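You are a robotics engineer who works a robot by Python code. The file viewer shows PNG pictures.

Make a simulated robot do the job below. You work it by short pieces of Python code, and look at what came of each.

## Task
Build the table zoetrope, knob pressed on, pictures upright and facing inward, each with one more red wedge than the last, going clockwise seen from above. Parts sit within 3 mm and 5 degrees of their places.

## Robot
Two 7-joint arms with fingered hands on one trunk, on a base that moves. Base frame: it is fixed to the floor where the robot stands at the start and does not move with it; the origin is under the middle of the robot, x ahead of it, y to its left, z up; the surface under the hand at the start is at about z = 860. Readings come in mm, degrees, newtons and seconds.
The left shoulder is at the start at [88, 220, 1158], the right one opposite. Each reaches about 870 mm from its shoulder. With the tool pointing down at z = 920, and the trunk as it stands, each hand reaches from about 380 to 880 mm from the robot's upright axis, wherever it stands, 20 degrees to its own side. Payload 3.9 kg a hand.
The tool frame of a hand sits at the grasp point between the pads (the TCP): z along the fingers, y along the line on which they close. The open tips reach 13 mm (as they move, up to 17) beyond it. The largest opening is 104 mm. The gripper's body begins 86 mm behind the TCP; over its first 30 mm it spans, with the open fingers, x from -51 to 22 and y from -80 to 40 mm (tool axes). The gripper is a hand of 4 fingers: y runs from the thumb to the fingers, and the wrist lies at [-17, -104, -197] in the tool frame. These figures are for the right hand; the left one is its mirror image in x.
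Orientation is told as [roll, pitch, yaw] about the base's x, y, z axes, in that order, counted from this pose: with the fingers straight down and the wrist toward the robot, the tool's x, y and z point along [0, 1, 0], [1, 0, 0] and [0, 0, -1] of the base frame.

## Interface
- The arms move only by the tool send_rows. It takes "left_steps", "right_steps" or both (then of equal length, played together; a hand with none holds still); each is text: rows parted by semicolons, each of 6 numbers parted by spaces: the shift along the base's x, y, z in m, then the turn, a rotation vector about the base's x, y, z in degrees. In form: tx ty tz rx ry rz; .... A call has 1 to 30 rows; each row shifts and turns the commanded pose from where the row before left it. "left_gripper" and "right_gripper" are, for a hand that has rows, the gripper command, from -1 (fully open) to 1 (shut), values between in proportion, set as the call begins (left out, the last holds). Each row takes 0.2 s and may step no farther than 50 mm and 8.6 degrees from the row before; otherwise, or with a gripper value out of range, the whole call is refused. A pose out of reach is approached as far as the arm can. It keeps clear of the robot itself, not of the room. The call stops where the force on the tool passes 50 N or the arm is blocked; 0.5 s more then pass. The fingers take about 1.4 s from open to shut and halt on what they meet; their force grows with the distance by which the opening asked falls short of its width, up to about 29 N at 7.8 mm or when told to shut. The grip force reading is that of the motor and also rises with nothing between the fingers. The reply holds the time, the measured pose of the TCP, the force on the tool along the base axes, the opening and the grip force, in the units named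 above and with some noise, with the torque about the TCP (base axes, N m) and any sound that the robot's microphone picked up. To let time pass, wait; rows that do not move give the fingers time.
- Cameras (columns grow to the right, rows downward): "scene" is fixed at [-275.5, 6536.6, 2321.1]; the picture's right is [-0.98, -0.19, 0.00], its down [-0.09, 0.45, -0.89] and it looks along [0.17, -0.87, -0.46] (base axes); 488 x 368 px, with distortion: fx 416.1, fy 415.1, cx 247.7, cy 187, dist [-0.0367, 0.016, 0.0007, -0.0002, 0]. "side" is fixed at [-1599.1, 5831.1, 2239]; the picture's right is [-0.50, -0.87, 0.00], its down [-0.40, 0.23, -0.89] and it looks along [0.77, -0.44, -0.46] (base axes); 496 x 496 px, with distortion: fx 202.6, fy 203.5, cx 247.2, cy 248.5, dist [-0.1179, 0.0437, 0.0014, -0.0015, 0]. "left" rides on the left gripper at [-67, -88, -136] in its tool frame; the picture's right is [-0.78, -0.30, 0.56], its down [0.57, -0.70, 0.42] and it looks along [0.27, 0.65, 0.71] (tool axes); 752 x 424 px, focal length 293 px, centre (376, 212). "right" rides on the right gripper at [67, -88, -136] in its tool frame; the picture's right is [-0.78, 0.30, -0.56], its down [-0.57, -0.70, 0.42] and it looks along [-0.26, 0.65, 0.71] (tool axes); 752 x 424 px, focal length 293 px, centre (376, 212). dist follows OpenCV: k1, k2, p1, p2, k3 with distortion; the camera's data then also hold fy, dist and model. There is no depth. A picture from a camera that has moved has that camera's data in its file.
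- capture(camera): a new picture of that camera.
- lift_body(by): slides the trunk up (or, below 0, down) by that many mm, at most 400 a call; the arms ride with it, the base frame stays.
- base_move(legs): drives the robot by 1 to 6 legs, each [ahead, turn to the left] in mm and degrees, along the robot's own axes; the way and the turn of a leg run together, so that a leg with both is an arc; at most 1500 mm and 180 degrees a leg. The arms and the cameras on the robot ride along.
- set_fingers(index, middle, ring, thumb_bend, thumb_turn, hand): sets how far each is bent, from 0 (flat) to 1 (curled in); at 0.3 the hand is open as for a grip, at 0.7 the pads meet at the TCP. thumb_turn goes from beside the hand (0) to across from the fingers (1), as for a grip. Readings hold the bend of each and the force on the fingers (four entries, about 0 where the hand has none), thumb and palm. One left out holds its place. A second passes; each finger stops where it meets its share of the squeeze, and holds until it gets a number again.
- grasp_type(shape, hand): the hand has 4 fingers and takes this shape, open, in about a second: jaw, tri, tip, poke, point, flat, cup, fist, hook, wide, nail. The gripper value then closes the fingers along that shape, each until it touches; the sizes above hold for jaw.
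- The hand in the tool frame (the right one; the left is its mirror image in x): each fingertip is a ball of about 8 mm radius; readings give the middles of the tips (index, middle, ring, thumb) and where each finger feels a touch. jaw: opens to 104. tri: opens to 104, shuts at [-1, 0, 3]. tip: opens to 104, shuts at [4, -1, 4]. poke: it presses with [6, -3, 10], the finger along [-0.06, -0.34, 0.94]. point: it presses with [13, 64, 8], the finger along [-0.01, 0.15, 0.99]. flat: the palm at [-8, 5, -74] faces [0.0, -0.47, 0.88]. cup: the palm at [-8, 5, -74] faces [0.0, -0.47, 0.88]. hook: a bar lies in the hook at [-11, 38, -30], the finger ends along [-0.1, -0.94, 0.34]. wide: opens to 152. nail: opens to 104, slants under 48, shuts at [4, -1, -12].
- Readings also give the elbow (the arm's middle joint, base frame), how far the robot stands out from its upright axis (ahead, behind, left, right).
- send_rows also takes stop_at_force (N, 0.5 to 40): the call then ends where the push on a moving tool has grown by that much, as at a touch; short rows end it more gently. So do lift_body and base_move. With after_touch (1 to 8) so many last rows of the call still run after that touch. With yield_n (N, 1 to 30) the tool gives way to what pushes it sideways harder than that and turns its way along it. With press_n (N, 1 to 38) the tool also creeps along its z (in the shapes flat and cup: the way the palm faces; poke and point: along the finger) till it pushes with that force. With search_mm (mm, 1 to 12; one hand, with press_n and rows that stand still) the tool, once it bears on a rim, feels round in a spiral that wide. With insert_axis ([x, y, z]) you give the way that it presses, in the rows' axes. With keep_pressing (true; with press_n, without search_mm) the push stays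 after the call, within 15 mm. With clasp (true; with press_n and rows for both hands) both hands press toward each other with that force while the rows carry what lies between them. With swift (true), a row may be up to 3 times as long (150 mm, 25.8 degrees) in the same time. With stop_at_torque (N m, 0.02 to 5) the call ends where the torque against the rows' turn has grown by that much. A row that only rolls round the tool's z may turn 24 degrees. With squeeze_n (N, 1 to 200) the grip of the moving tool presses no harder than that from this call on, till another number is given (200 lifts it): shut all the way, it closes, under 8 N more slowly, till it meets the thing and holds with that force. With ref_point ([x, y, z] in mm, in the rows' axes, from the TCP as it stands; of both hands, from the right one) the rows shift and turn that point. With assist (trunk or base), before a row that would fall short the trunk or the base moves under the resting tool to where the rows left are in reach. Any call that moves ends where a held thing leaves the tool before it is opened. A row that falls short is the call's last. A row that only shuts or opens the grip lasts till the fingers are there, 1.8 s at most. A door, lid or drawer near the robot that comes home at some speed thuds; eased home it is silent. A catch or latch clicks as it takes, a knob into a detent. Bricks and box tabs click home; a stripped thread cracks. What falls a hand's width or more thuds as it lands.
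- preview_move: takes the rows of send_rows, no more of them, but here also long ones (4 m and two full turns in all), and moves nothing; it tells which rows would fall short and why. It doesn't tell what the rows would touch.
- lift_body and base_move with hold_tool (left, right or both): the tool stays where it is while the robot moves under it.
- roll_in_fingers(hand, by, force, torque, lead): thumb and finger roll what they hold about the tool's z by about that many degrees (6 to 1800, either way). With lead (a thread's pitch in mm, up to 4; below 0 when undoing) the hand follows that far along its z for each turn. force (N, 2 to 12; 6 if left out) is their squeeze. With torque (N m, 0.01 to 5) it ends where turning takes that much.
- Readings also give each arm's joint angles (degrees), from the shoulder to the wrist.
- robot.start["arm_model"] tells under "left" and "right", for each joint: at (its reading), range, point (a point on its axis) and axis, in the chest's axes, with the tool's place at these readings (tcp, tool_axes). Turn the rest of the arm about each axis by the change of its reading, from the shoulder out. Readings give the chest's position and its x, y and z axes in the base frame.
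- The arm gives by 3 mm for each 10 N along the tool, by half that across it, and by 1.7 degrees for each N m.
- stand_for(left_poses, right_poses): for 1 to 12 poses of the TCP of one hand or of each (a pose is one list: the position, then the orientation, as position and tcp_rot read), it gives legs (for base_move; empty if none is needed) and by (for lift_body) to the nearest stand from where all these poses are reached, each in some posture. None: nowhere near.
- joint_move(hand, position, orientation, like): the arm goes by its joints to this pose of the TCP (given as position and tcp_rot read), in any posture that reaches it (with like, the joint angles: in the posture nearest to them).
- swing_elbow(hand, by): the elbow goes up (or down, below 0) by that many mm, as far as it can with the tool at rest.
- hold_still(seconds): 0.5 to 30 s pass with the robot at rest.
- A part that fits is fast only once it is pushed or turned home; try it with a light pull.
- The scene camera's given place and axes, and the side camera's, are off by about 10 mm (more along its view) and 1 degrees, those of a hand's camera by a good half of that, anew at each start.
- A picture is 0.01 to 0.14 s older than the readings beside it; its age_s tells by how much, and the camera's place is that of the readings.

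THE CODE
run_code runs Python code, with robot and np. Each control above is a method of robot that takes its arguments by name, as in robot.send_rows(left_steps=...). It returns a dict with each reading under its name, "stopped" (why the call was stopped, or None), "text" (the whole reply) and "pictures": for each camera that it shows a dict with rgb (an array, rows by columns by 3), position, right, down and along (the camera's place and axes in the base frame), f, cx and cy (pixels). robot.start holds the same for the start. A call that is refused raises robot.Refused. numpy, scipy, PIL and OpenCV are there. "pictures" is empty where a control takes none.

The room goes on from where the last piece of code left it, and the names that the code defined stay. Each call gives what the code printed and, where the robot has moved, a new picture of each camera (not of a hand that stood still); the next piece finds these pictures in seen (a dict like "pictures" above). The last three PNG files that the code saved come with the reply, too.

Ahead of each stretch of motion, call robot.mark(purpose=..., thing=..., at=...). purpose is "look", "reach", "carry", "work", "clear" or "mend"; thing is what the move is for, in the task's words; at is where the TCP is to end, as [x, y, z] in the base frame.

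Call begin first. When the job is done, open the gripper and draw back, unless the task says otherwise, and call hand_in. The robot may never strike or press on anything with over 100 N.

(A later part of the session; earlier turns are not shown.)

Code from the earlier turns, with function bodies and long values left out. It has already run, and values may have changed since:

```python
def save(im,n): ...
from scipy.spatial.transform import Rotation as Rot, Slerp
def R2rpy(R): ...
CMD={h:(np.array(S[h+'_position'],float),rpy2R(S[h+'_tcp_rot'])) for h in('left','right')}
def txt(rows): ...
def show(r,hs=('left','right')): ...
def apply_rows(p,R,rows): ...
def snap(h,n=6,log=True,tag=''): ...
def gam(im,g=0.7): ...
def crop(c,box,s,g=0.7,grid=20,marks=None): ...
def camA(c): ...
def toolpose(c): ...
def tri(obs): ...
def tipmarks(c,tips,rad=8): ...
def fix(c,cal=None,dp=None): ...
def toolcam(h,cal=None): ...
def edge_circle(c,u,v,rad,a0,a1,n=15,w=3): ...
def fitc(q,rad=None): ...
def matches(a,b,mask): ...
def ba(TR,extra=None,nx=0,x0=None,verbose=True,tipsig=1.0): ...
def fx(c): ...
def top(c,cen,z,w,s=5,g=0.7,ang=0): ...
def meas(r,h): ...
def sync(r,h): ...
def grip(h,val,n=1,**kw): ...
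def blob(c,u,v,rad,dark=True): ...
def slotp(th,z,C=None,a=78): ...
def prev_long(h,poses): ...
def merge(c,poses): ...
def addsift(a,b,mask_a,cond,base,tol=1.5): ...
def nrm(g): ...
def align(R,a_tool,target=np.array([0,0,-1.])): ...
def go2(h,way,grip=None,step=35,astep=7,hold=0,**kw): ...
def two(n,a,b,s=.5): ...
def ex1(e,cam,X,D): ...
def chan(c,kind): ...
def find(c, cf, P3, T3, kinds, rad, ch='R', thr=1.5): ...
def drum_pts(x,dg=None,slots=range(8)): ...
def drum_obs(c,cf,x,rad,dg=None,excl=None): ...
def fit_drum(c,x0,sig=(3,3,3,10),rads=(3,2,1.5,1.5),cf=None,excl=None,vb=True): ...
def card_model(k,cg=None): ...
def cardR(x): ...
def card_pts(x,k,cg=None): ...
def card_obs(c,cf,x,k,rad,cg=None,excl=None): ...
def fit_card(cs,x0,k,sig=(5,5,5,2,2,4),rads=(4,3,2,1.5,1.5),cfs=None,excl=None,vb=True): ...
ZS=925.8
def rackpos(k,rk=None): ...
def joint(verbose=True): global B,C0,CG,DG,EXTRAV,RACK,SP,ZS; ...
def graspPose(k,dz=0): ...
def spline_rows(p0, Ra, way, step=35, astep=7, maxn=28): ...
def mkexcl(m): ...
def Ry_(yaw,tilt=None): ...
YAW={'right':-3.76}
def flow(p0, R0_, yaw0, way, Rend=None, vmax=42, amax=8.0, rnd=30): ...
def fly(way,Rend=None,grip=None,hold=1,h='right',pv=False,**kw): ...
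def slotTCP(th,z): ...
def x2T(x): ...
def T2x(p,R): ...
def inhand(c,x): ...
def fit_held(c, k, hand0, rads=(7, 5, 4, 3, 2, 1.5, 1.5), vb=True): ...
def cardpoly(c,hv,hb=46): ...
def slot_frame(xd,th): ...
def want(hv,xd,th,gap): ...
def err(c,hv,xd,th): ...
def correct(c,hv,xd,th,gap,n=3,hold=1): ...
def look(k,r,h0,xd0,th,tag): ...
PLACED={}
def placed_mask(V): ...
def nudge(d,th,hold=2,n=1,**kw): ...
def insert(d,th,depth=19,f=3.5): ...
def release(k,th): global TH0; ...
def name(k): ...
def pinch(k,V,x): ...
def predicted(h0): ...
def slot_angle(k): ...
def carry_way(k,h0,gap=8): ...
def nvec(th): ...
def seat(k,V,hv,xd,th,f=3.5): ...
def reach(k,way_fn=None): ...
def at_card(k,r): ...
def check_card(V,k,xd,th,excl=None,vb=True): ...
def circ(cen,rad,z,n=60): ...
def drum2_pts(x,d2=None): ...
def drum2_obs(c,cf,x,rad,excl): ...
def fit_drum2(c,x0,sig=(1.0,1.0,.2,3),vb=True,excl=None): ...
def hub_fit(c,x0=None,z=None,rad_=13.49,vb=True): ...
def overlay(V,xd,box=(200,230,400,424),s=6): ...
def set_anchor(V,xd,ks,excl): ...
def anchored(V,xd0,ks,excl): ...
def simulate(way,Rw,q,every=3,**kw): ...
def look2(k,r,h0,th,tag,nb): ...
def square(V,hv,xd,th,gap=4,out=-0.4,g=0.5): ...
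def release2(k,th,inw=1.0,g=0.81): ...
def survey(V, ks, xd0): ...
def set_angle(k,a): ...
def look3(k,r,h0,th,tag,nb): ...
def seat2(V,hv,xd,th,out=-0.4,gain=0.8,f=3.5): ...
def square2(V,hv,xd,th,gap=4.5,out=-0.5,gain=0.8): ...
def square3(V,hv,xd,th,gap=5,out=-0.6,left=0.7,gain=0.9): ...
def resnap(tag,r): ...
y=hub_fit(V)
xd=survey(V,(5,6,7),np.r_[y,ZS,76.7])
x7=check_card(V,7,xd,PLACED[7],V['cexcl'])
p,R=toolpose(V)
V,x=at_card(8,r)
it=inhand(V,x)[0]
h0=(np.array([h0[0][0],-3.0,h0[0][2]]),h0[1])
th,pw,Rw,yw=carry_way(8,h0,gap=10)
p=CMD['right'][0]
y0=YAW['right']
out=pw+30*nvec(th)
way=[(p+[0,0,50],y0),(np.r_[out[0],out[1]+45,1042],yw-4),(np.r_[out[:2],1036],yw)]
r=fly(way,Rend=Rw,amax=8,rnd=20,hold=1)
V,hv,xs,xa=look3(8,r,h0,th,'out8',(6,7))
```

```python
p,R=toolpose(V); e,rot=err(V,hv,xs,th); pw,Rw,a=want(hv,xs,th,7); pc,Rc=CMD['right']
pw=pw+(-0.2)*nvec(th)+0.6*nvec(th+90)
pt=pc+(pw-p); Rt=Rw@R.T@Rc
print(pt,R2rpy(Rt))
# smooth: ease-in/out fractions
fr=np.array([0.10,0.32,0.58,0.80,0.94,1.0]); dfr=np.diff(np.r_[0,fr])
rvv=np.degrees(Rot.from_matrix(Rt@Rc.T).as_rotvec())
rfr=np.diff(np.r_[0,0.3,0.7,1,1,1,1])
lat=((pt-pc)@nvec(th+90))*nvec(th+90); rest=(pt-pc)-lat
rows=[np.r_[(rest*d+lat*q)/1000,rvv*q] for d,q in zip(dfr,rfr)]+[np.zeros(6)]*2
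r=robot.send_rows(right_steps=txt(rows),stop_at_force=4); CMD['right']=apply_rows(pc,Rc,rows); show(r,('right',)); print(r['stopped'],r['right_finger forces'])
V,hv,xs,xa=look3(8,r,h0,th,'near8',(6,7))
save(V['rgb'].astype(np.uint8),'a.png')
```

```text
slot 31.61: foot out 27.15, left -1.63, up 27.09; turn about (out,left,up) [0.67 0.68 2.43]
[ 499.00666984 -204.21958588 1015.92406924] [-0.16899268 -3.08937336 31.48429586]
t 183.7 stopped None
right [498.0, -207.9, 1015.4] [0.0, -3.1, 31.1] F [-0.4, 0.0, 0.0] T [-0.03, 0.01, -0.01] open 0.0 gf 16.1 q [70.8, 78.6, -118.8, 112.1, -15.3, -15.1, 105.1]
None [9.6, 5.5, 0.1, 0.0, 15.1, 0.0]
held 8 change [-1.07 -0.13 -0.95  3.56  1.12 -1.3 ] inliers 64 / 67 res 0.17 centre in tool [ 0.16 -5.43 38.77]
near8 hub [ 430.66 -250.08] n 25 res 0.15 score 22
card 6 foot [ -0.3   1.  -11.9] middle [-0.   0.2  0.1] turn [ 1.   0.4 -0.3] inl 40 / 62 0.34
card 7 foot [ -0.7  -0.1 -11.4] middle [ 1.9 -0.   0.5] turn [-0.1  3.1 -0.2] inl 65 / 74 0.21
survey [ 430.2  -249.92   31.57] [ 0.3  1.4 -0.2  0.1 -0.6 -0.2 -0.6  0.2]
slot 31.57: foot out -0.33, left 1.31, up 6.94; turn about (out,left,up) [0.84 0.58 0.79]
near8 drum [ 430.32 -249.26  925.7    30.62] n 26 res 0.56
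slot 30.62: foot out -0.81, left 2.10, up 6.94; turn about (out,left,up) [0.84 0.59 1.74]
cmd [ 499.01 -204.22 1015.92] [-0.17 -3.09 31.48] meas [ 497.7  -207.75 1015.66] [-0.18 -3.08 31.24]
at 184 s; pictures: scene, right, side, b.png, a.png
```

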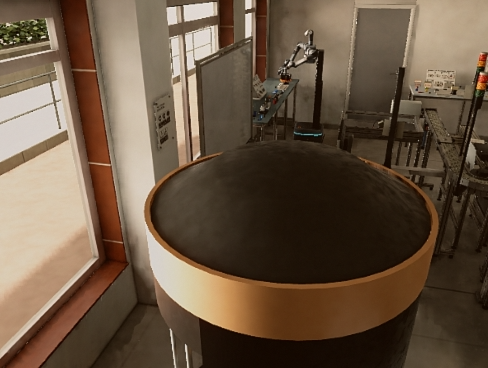

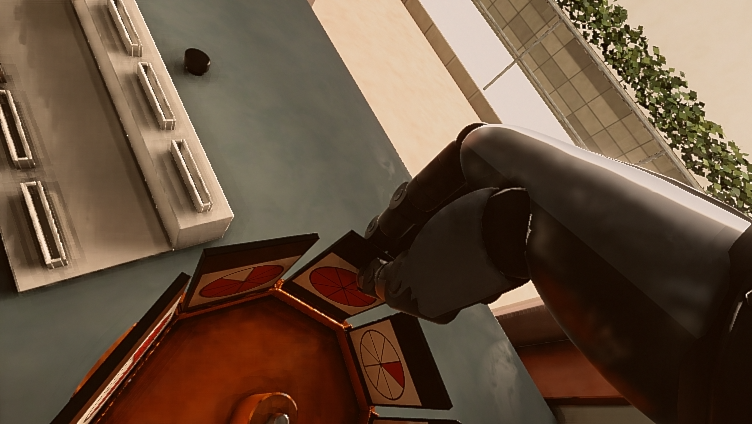

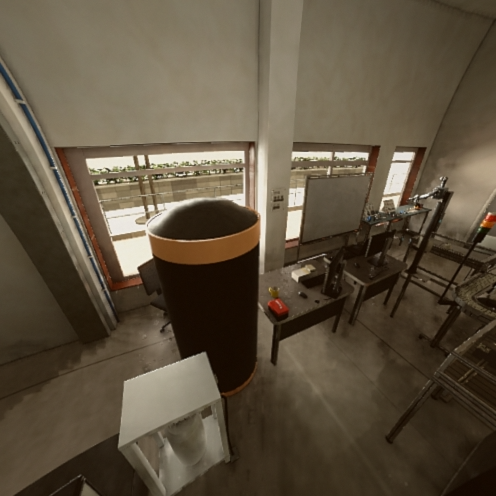

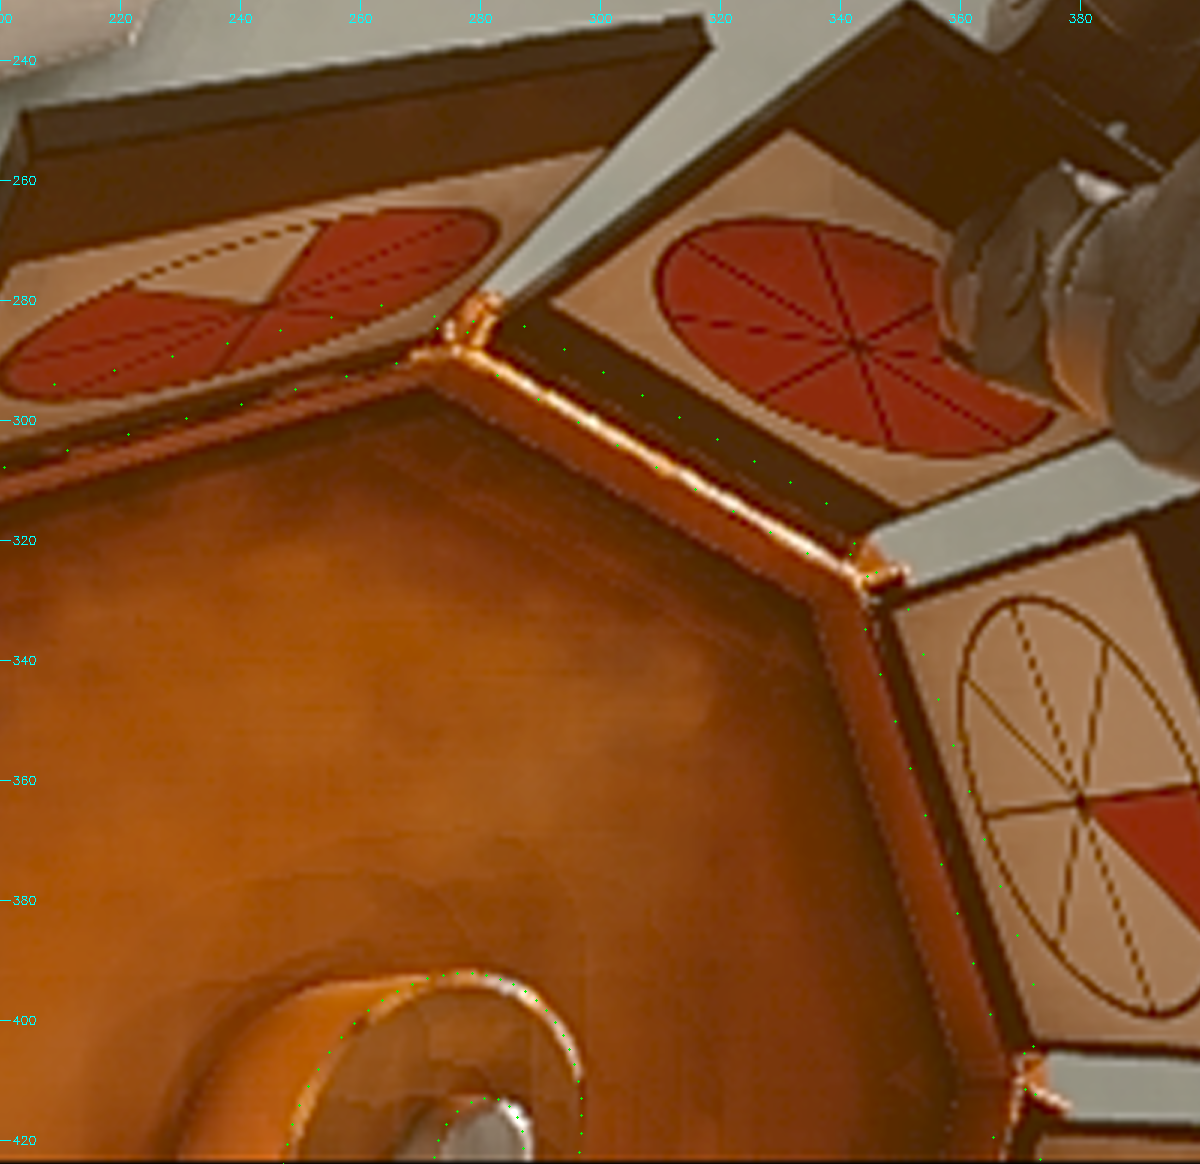

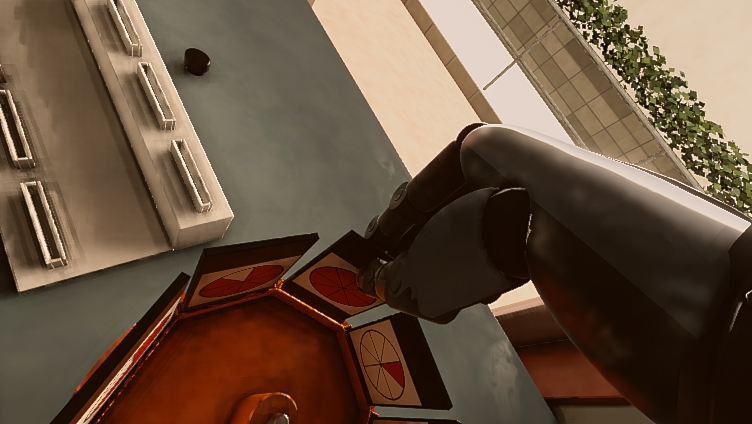

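```python
y=hub_fit(V)
for nb in [(7,1),(6,7,1),(1,)]:
    x=survey(V,nb,np.r_[y,ZS,th]); err(V,hv,x,th)
save(crop(V,(250,250,400,380),8,0.6),'a.png')
```

```text
near8 hub [ 430.66 -250.08] n 25 res 0.15 score 22
card 7 foot [ -0.7  -0.1 -11.4] middle [ 1.9 -0.   0.5] turn [-0.1  3.1 -0.2] inl 65 / 74 0.21
card 1 foot [ 0.1 -1.5 -9.4] middle [-3.1 -1.2  2.5] turn [-0.3 -3.9 -0.4] inl 75 / 78 0.13
survey [ 431.26 -250.27   31.39] [ 0.4  1.6  0.1  0.9 -1.7 -0.1  0.8 -0.2]
slot 31.39: foot out -1.07, left 2.41, up 6.94; turn about (out,left,up) [0.84 0.59 0.97]
card 6 foot [ -0.3   1.  -11.9] middle [-0.   0.2  0.1] turn [ 1.   0.4 -0.3] inl 40 / 62 0.34
card 7 foot [ -0.7  -0.1 -11.4] middle [ 1.9 -0.   0.5] turn [-0.1  3.1 -0.2] inl 65 / 74 0.21
card 1 foot [ 0.1 -1.5 -9.4] middle [-3.1 -1.2  2.5] turn [-0.3 -3.9 -0.4] inl 75 / 78 0.13
survey [ 430.58 -250.04   31.48] [ 1.3  2.1 -0.1  0.2  0.3 -0.   3.3 -2.  -0.3 -0.1  0. ]
slot 31.48: foot out -0.60, left 1.75, up 6.94; turn about (out,left,up) [0.84 0.59 0.89]
card 1 foot [ 0.1 -1.5 -9.4] middle [-3.1 -1.2  2.5] turn [-0.3 -3.9 -0.4] inl 75 / 78 0.13
survey [ 431.35 -250.67   31.04] [ 0.3 -0.3  0.5  0.9 -0.7]
slot 31.04: foot out -0.95, left 3.28, up 6.94; turn about (out,left,up) [0.84 0.59 1.33]
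at 184 s; pictures: a.png
```

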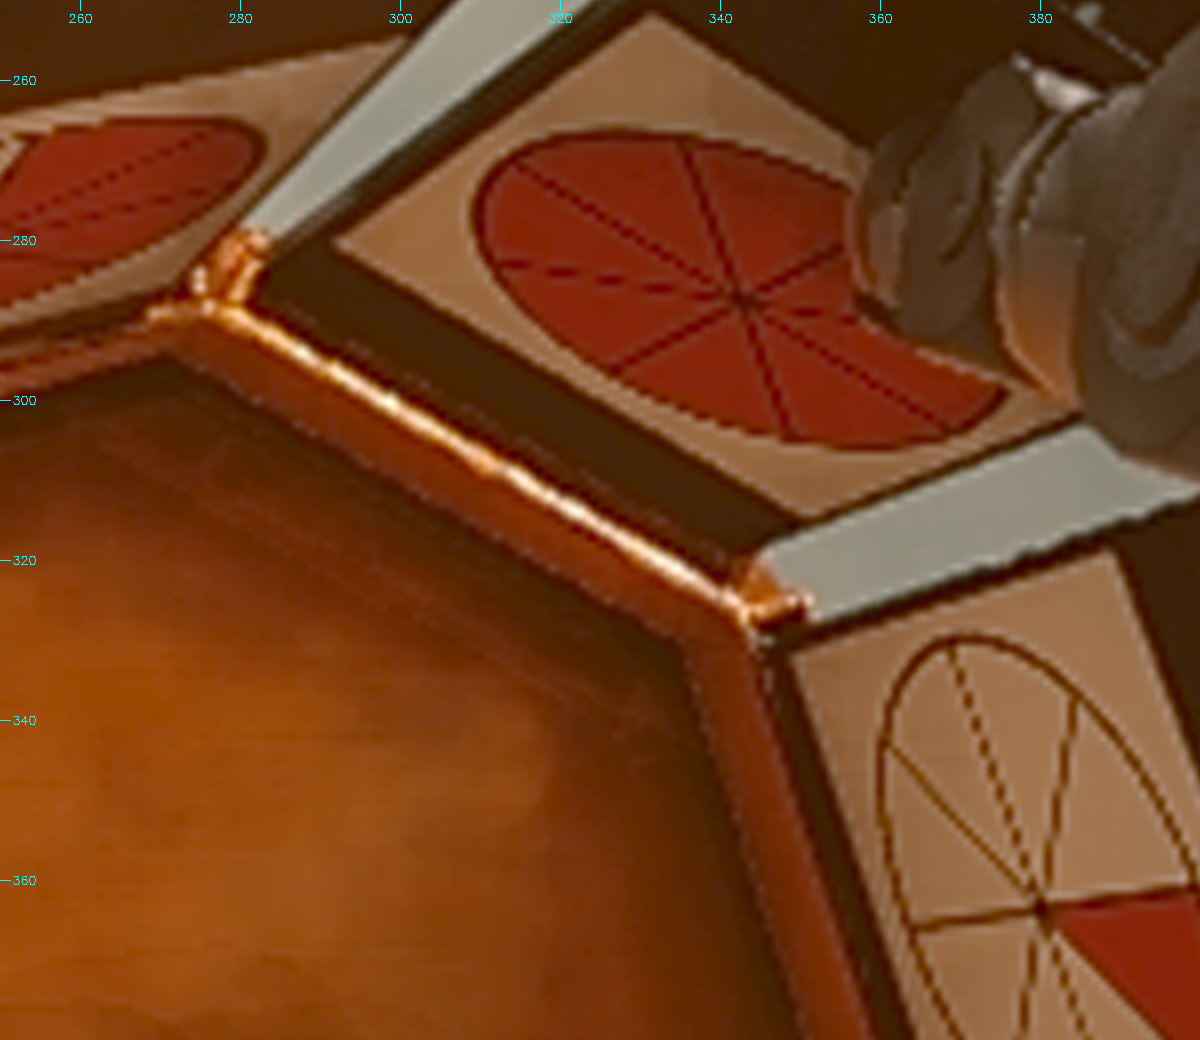

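```python
xs=survey(V,(6,7,1),np.r_[y,ZS,th]); th=31.4
r=square3(V,hv,xs,th,gap=4.5,out=-0.5,left=0.8,gain=0.9)
V,hv,xs,xa=look3(8,r,h0,th,'near8b',(6,7,1))
save(crop(V,(250,250,400,380),8,0.6),'a.png')
```

```text
card 6 foot [ -0.3   1.  -11.9] middle [-0.   0.2  0.1] turn [ 1.   0.4 -0.3] inl 40 / 62 0.34
card 7 foot [ -0.7  -0.1 -11.4] middle [ 1.9 -0.   0.5] turn [-0.1  3.1 -0.2] inl 65 / 74 0.21
card 1 foot [ 0.1 -1.5 -9.4] middle [-3.1 -1.2  2.5] turn [-0.3 -3.9 -0.4] inl 75 / 78 0.13
survey [ 430.58 -250.04   31.48] [ 1.3  2.1 -0.1  0.2  0.3 -0.   3.3 -2.  -0.3 -0.1  0. ]
slot 31.48: foot out -0.60, left 1.75, up 6.94; turn about (out,left,up) [0.84 0.59 0.89]
t 184.8 stopped None
right [495.1, -206.1, 1014.1] [-0.7, -3.8, 30.5] F [-0.8, 0.4, 0.4] T [0.0, -0.01, -0.02] open 0.0 gf 15.8 q [69.5, 78.6, -117.9, 112.6, -16.4, -17.2, 105.5]
[9.7, 5.6, 0.0, 0.0, 15.1, 0.0]
held 8 change [-1.08 -0.13 -0.95  3.62  1.18 -1.35] inliers 64 / 67 res 0.18 centre in tool [ 0.18 -5.47 38.77]
near8b hub [ 430.41 -249.98] n 25 res 0.16 score 22
card 6 foot [  0.1   3.2 -12. ] middle [-1.5  1.2 -0.1] turn [ 2.4 -1.9 -0.2] inl 20 / 35 0.39
card 7 foot [ -0.6   0.5 -11.2] middle [1.9 0.5 0.7] turn [-0.1  3.   0.1] inl 63 / 75 0.2
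card 1 foot [ 0.1 -0.9 -9.9] middle [-3.1 -0.7  2. ] turn [-0.2 -3.8 -0.1] inl 75 / 78 0.12
survey [ 430.17 -249.78   31.42] [ 2.   5.1 -0.5  0.2  0.2  0.2  3.8 -1.7 -0.2 -0.3  0.3]
slot 31.42: foot out -0.86, left 2.41, up 4.35; turn about (out,left,up) [0.23 0.09 0.29]
near8b drum [ 429.96 -248.83  925.66   30.66] n 22 res 0.57
slot 30.66: foot out -1.20, left 2.52, up 4.35; turn about (out,left,up) [0.23 0.09 1.05]
cmd [ 498.18 -204.32 1013.5 ] [-1.01 -3.68 30.65] meas [ 495.68 -206.74 1013.08] [-0.85 -3.65 30.57]
at 185 s; pictures: scene, side, b.png, a.png
```

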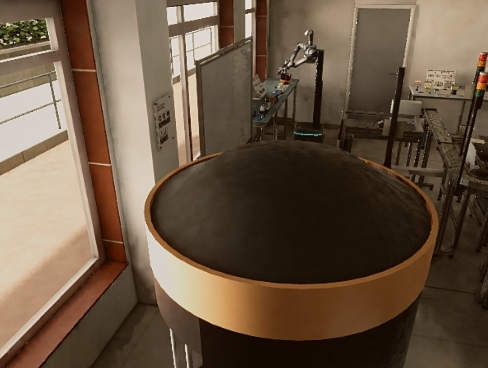

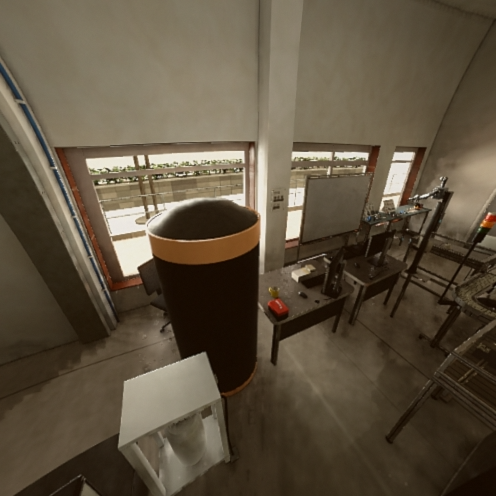

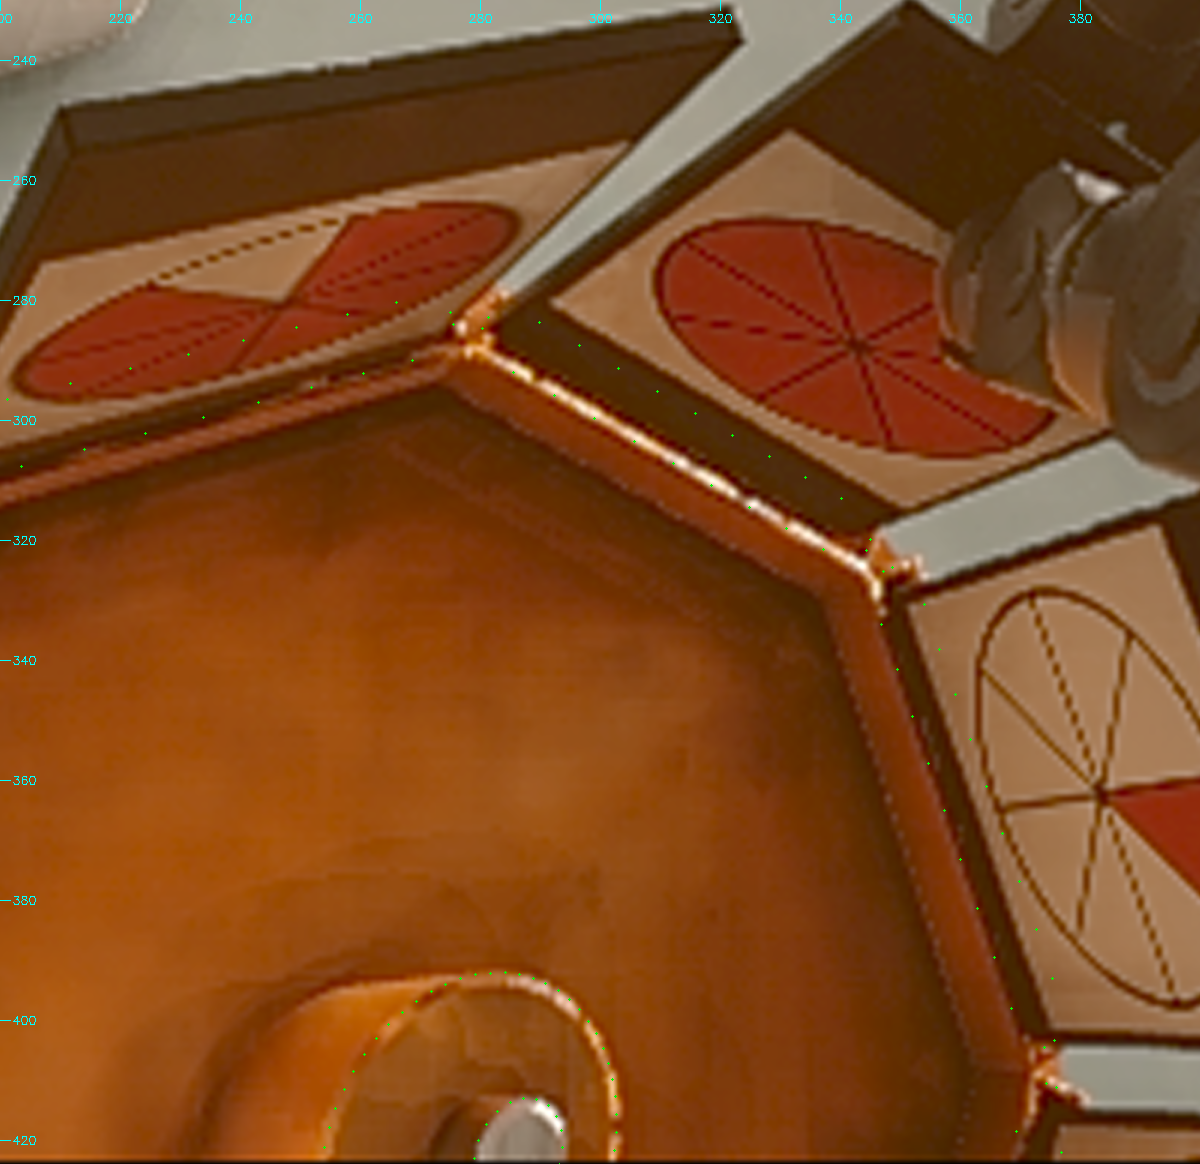

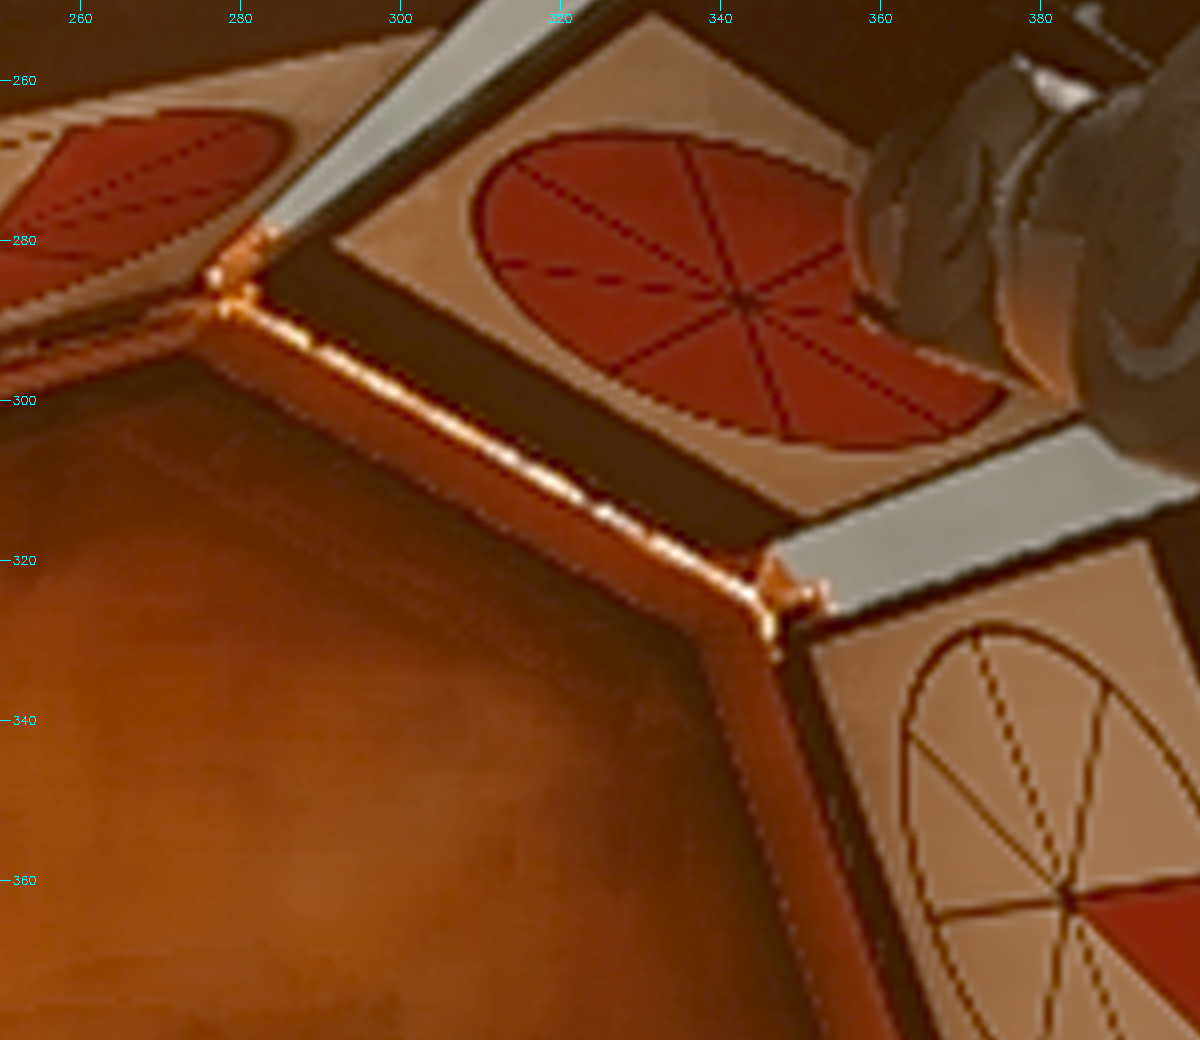

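```python
r=nudge([0.4,-1.3,-1.0],th,hold=2)
V,hv,xs,xa=look3(8,r,h0,th,'near8c',(7,1))
save(crop(V,(250,250,400,380),8,0.6),'a.png')
```

```text
t 185.5 stopped None
right [499.0, -207.3, 1012.7] [-0.8, -3.8, 30.5] F [0.8, -0.6, -0.6] T [0.02, 0.01, -0.01] open 0.0 gf 16.4 q [69.1, 78.5, -117.5, 112.1, -16.5, -16.8, 105.6]
held 8 change [-1.07 -0.13 -0.97  3.63  1.17 -1.38] inliers 64 / 67 res 0.18 centre in tool [ 0.19 -5.48 38.74]
near8c hub [ 430.75 -249.8 ] n 23 res 0.12 score 21
card 7 foot [  0.1  -0.7 -11.3] middle [ 2.6 -0.6  0.6] turn [-0.1  3.   0.1] inl 60 / 73 0.21
card 1 foot [ 1.1 -0.4 -9.6] middle [-2.1 -0.1  2.3] turn [-0.3 -3.8 -0.1] inl 75 / 78 0.12
survey [ 432.45 -249.54   31.39] [ 0.8  1.6  0.2  1.1 -1.7 -0.2  2.1  0.3]
slot 31.39: foot out -0.54, left 0.71, up 3.62; turn about (out,left,up) [0.16 0.03 0.31]
near8c drum [ 432.91 -249.88  925.7    31.44] n 26 res 0.26
slot 31.44: foot out -0.76, left 1.17, up 3.62; turn about (out,left,up) [0.16 0.03 0.26]
cmd [ 499.2  -205.22 1012.5 ] [-1.01 -3.68 30.65] meas [ 499.03 -207.8  1012.33] [-0.91 -3.72 30.53]
at 186 s; pictures: scene, side, b.png, a.png
```

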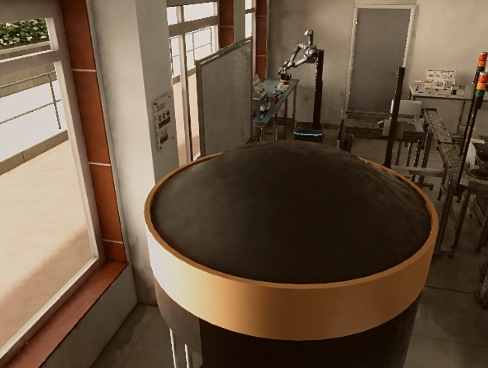

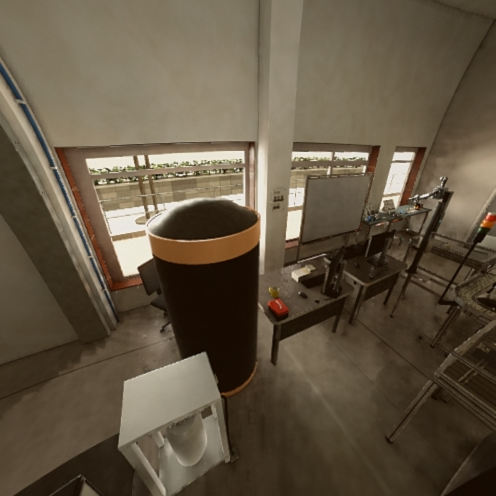

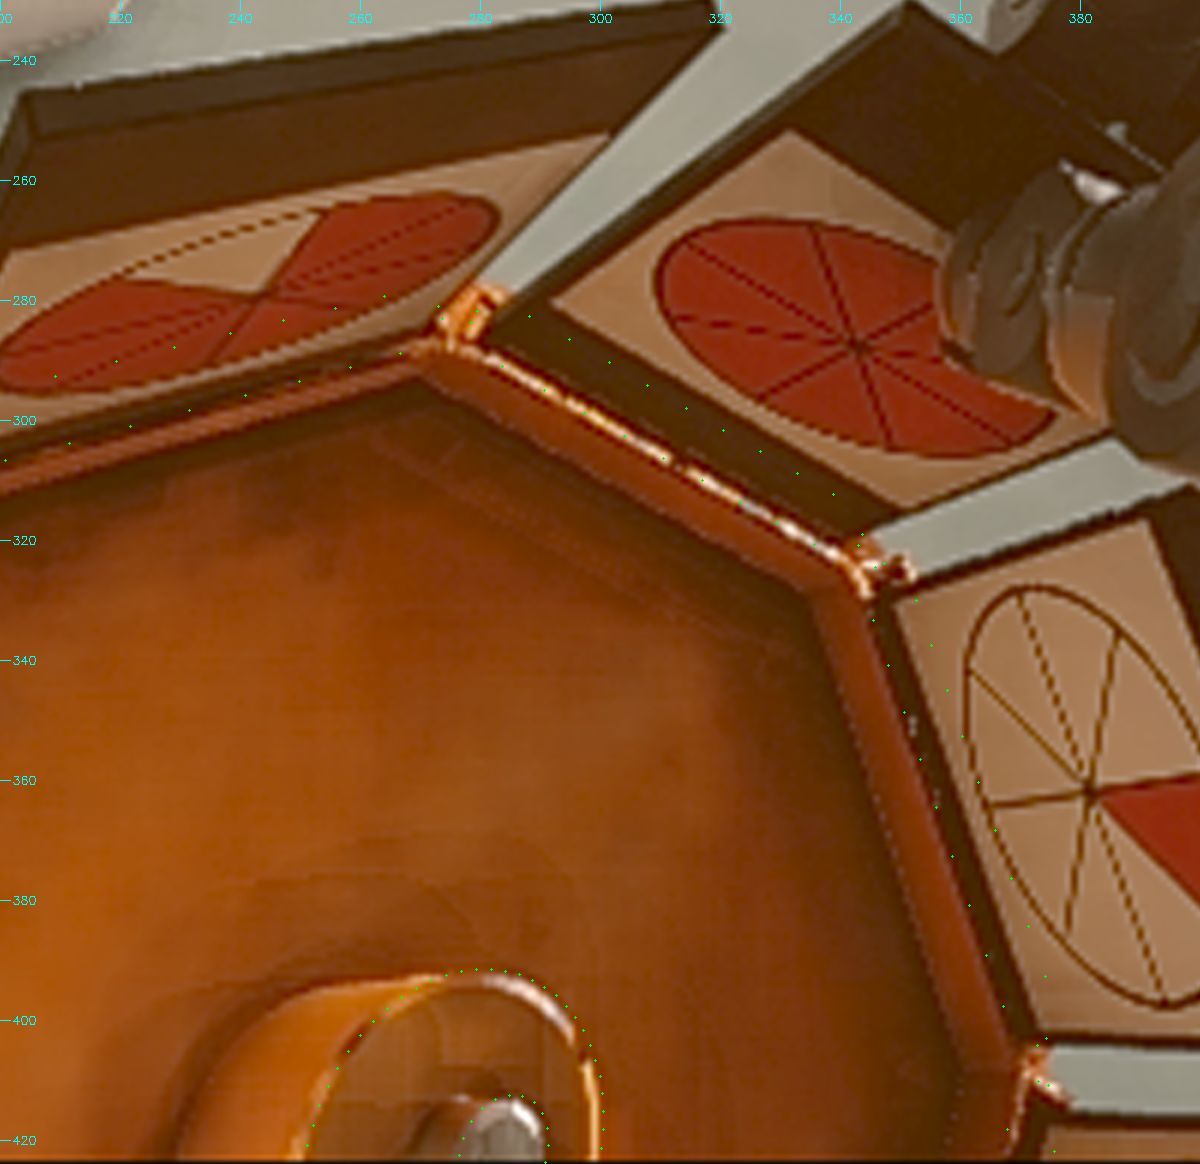

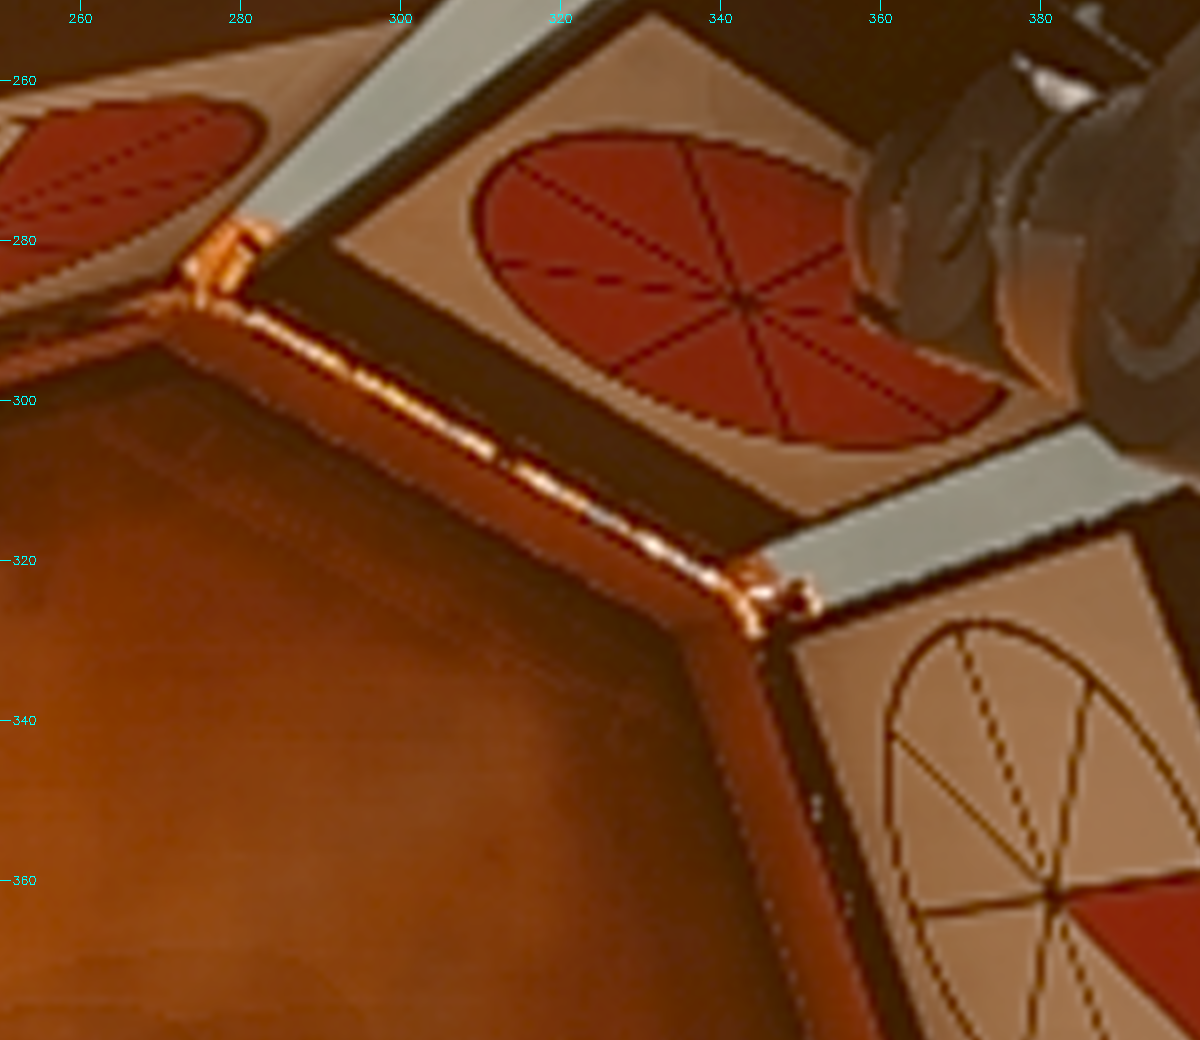

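```python
r=insert([0,0.2],th,depth=19,f=3)
print(r['stopped'])
V,hv,xs,xa=look3(8,r,h0,th,'in8',(7,1))
save(crop(V,(230,230,420,400),6,0.6),'a.png')
```

```text
t 188.2 stopped stopped in row 11 (right hand): the force on the tool changed by as much as was asked; the commanded pose now lies on the row's line, as far along as the tool got
right [498.7, -206.8, 996.9] [-0.8, -3.8, 30.5] F [0.1, 0.4, 1.6] T [-0.02, -0.04, -0.01] open 0.0 gf 16.2 q [65.6, 76.2, -115.4, 108.9, -20.0, -16.6, 108.4]
[10.0, 5.5, 0.1, 0.0, 15.4, 0.0] []
stopped in row 11 (right hand): the force on the tool changed by as much as was asked; the commanded pose now lies on the row's line, as far along as the tool got
held 8 change [-1.03 -0.11 -1.08  4.5   0.67 -1.12] inliers 62 / 67 res 0.2 centre in tool [-0.09 -6.   38.58]
in8 hub [ 430.88 -248.82] n 23 res 0.16 score 20
card 7 foot [ -1.3   0.8 -11.8] middle [2.1 0.1 0.1] turn [0.9 4.1 0. ] inl 64 / 78 0.2
card 1 foot [ -0.5  -1.6 -10.8] middle [-3.  -0.8  1.2] turn [-1.1 -3.  -0.1] inl 72 / 75 0.12
survey [ 430.87 -249.42   31.39] [ 0.2  1.6  0.1  0.5 -1.7 -0.1 -0.  -0.7]
slot 31.39: foot out -0.81, left 0.35, up -12.36; turn about (out,left,up) [-0.29  0.98  0.02]
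in8 drum [ 429.09 -251.05  925.54   30.67] n 30 res 0.57
slot 30.67: foot out 1.54, left 1.82, up -12.36; turn about (out,left,up) [-0.3   0.98  0.74]
cmd [ 499.09 -205.05  996.9 ] [-1.01 -3.68 30.65] meas [ 498.23 -206.93  996.24] [-0.88 -3.64 30.52]
at 188 s; pictures: scene, right, side, b.png, a.png
```

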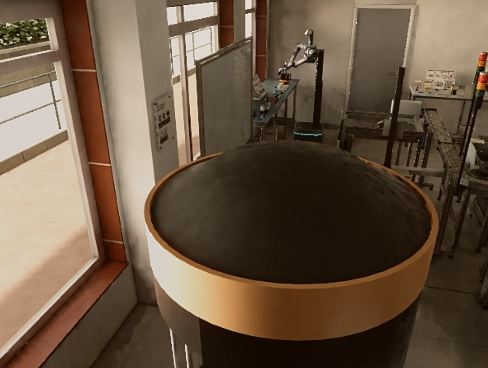

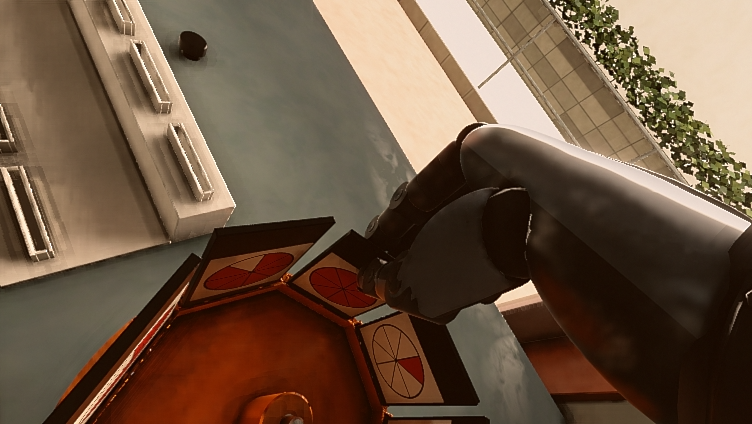

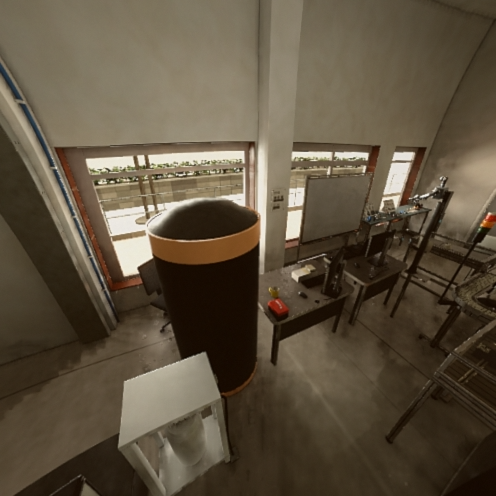

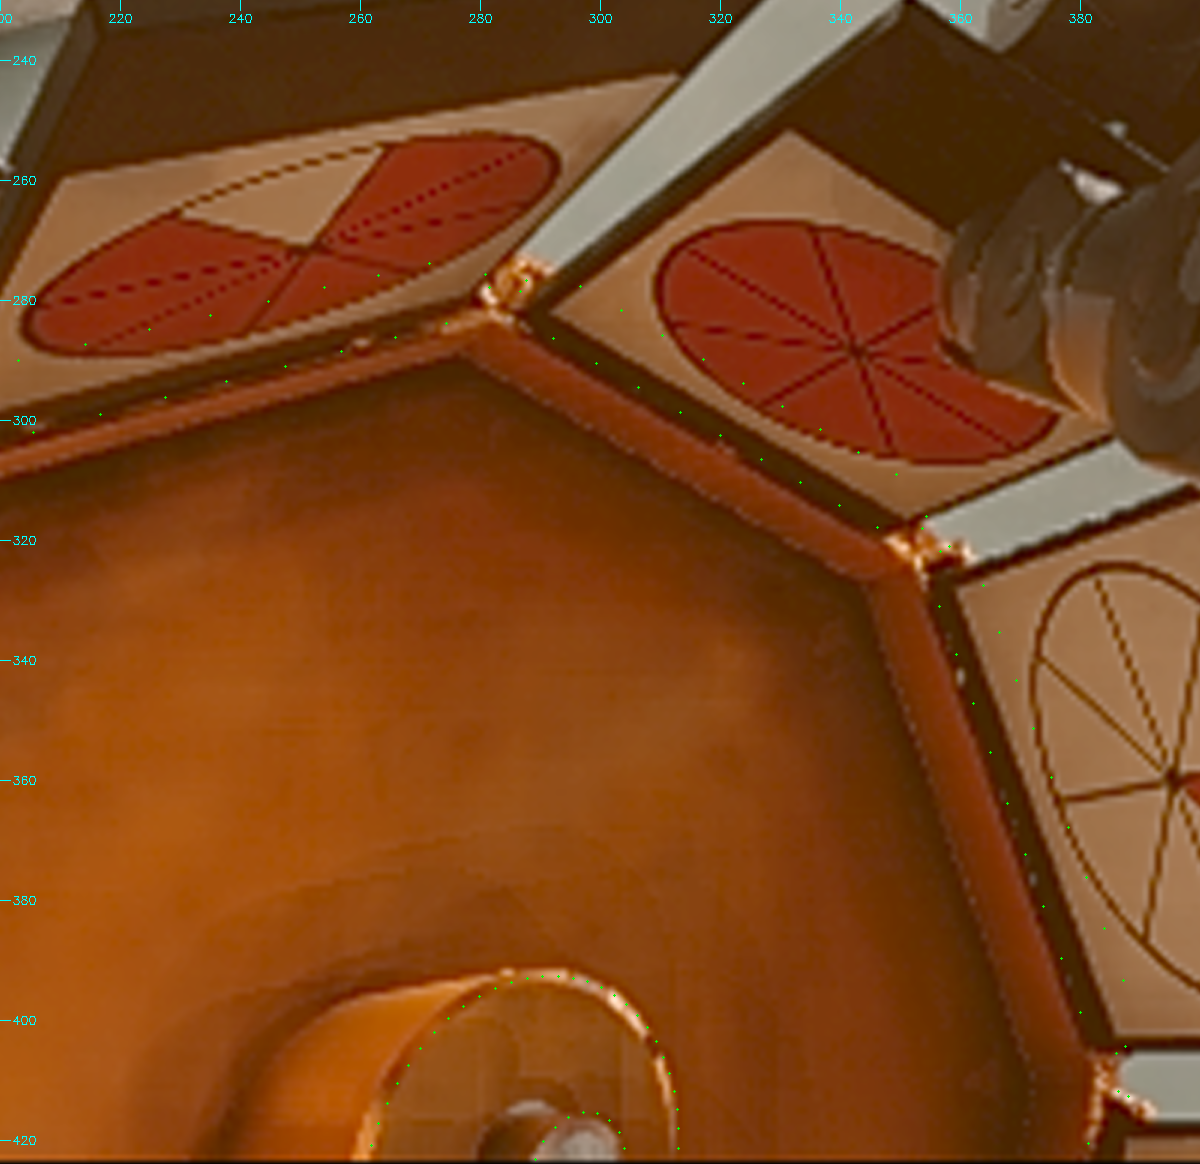

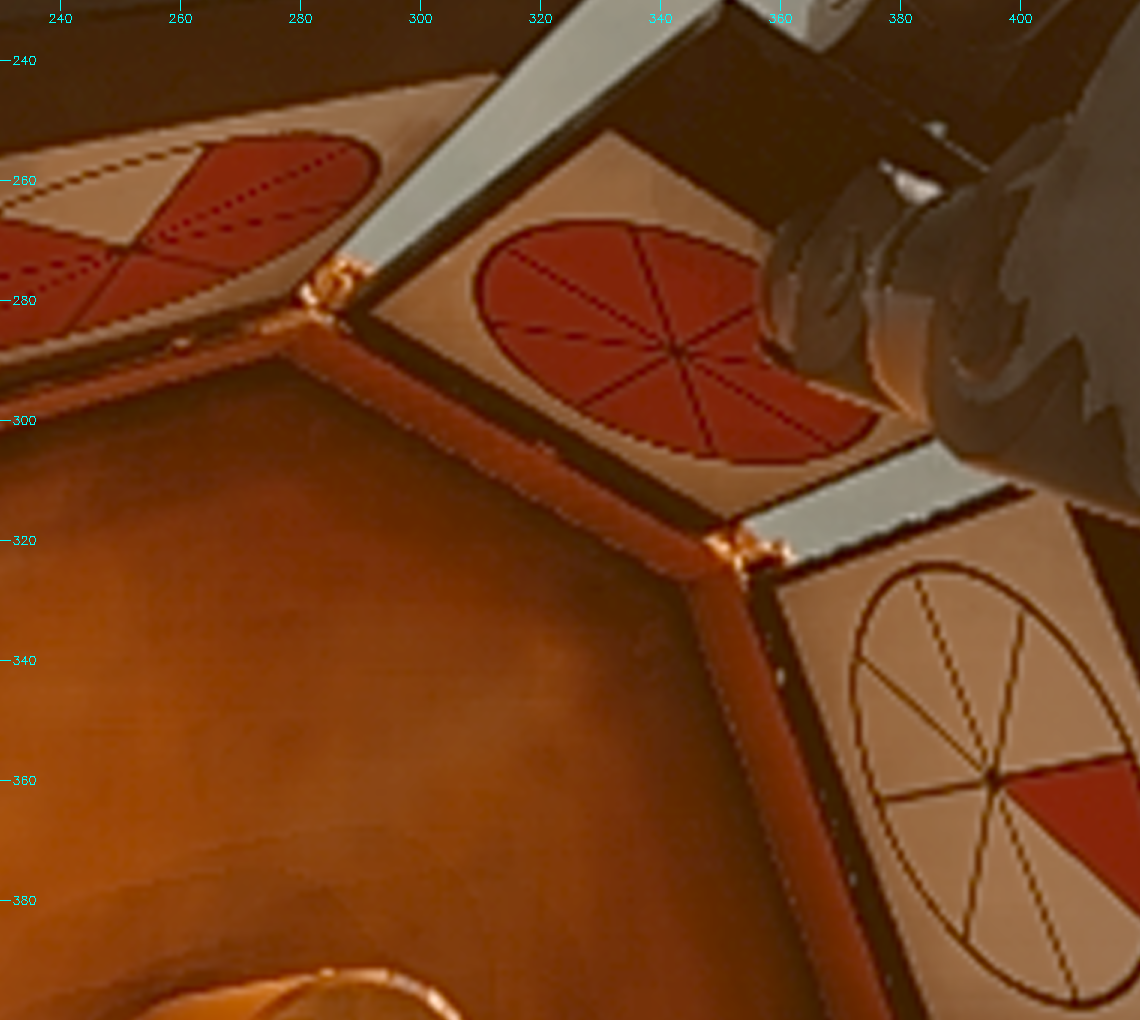

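```python
r,V=release2(8,th,inw=0.3)
y=hub_fit(V); xs=survey(V,(7,8,1),np.r_[y,ZS,th])
save(V['rgb'].astype(np.uint8),'a.png')
```

```text
t 190.2 stopped None
right [497.1, -208.1, 996.8] [-0.7, -3.8, 30.5] F [-0.1, -0.6, -0.7] T [-0.02, 0.0, -0.01] open 10.3 gf 0.0 q [65.4, 76.5, -115.3, 109.0, -20.2, -16.5, 108.4]
[[8.1, 13.1, 3.8], [-10.7, 11.0, 4.1], [-30.4, -7.7, -54.8], [-1.0, -14.8, 3.3]] [0.0, 0.0, 0.0, 0.1, 0.0, 0.0]
rel8 hub [ 430.12 -249.59] n 23 res 0.27 score 18
card 7 foot [ -0.6   0.1 -11.1] middle [-0.5  0.2  0.9] turn [-0.1  0.1 -0.2] inl 64 / 70 0.17
card 8 foot [  0.2  -0.6 -11.3] middle [ 0.3 -0.3  0.7] turn [-0.3  0.  -0.2] inl 47 / 55 0.22
card 1 foot [ 0.3 -1.3 -9.6] middle [-2.9 -1.2  2.3] turn [-0.1 -3.9 -0.3] inl 70 / 74 0.14
survey [ 431.11 -249.64   31.25] [-0.   2.1 -0.   0.7  0.3 -0.1  0.4 -2.2 -0.3  1.2 -0.1]
at 190 s; pictures: scene, right, side, a.png
```

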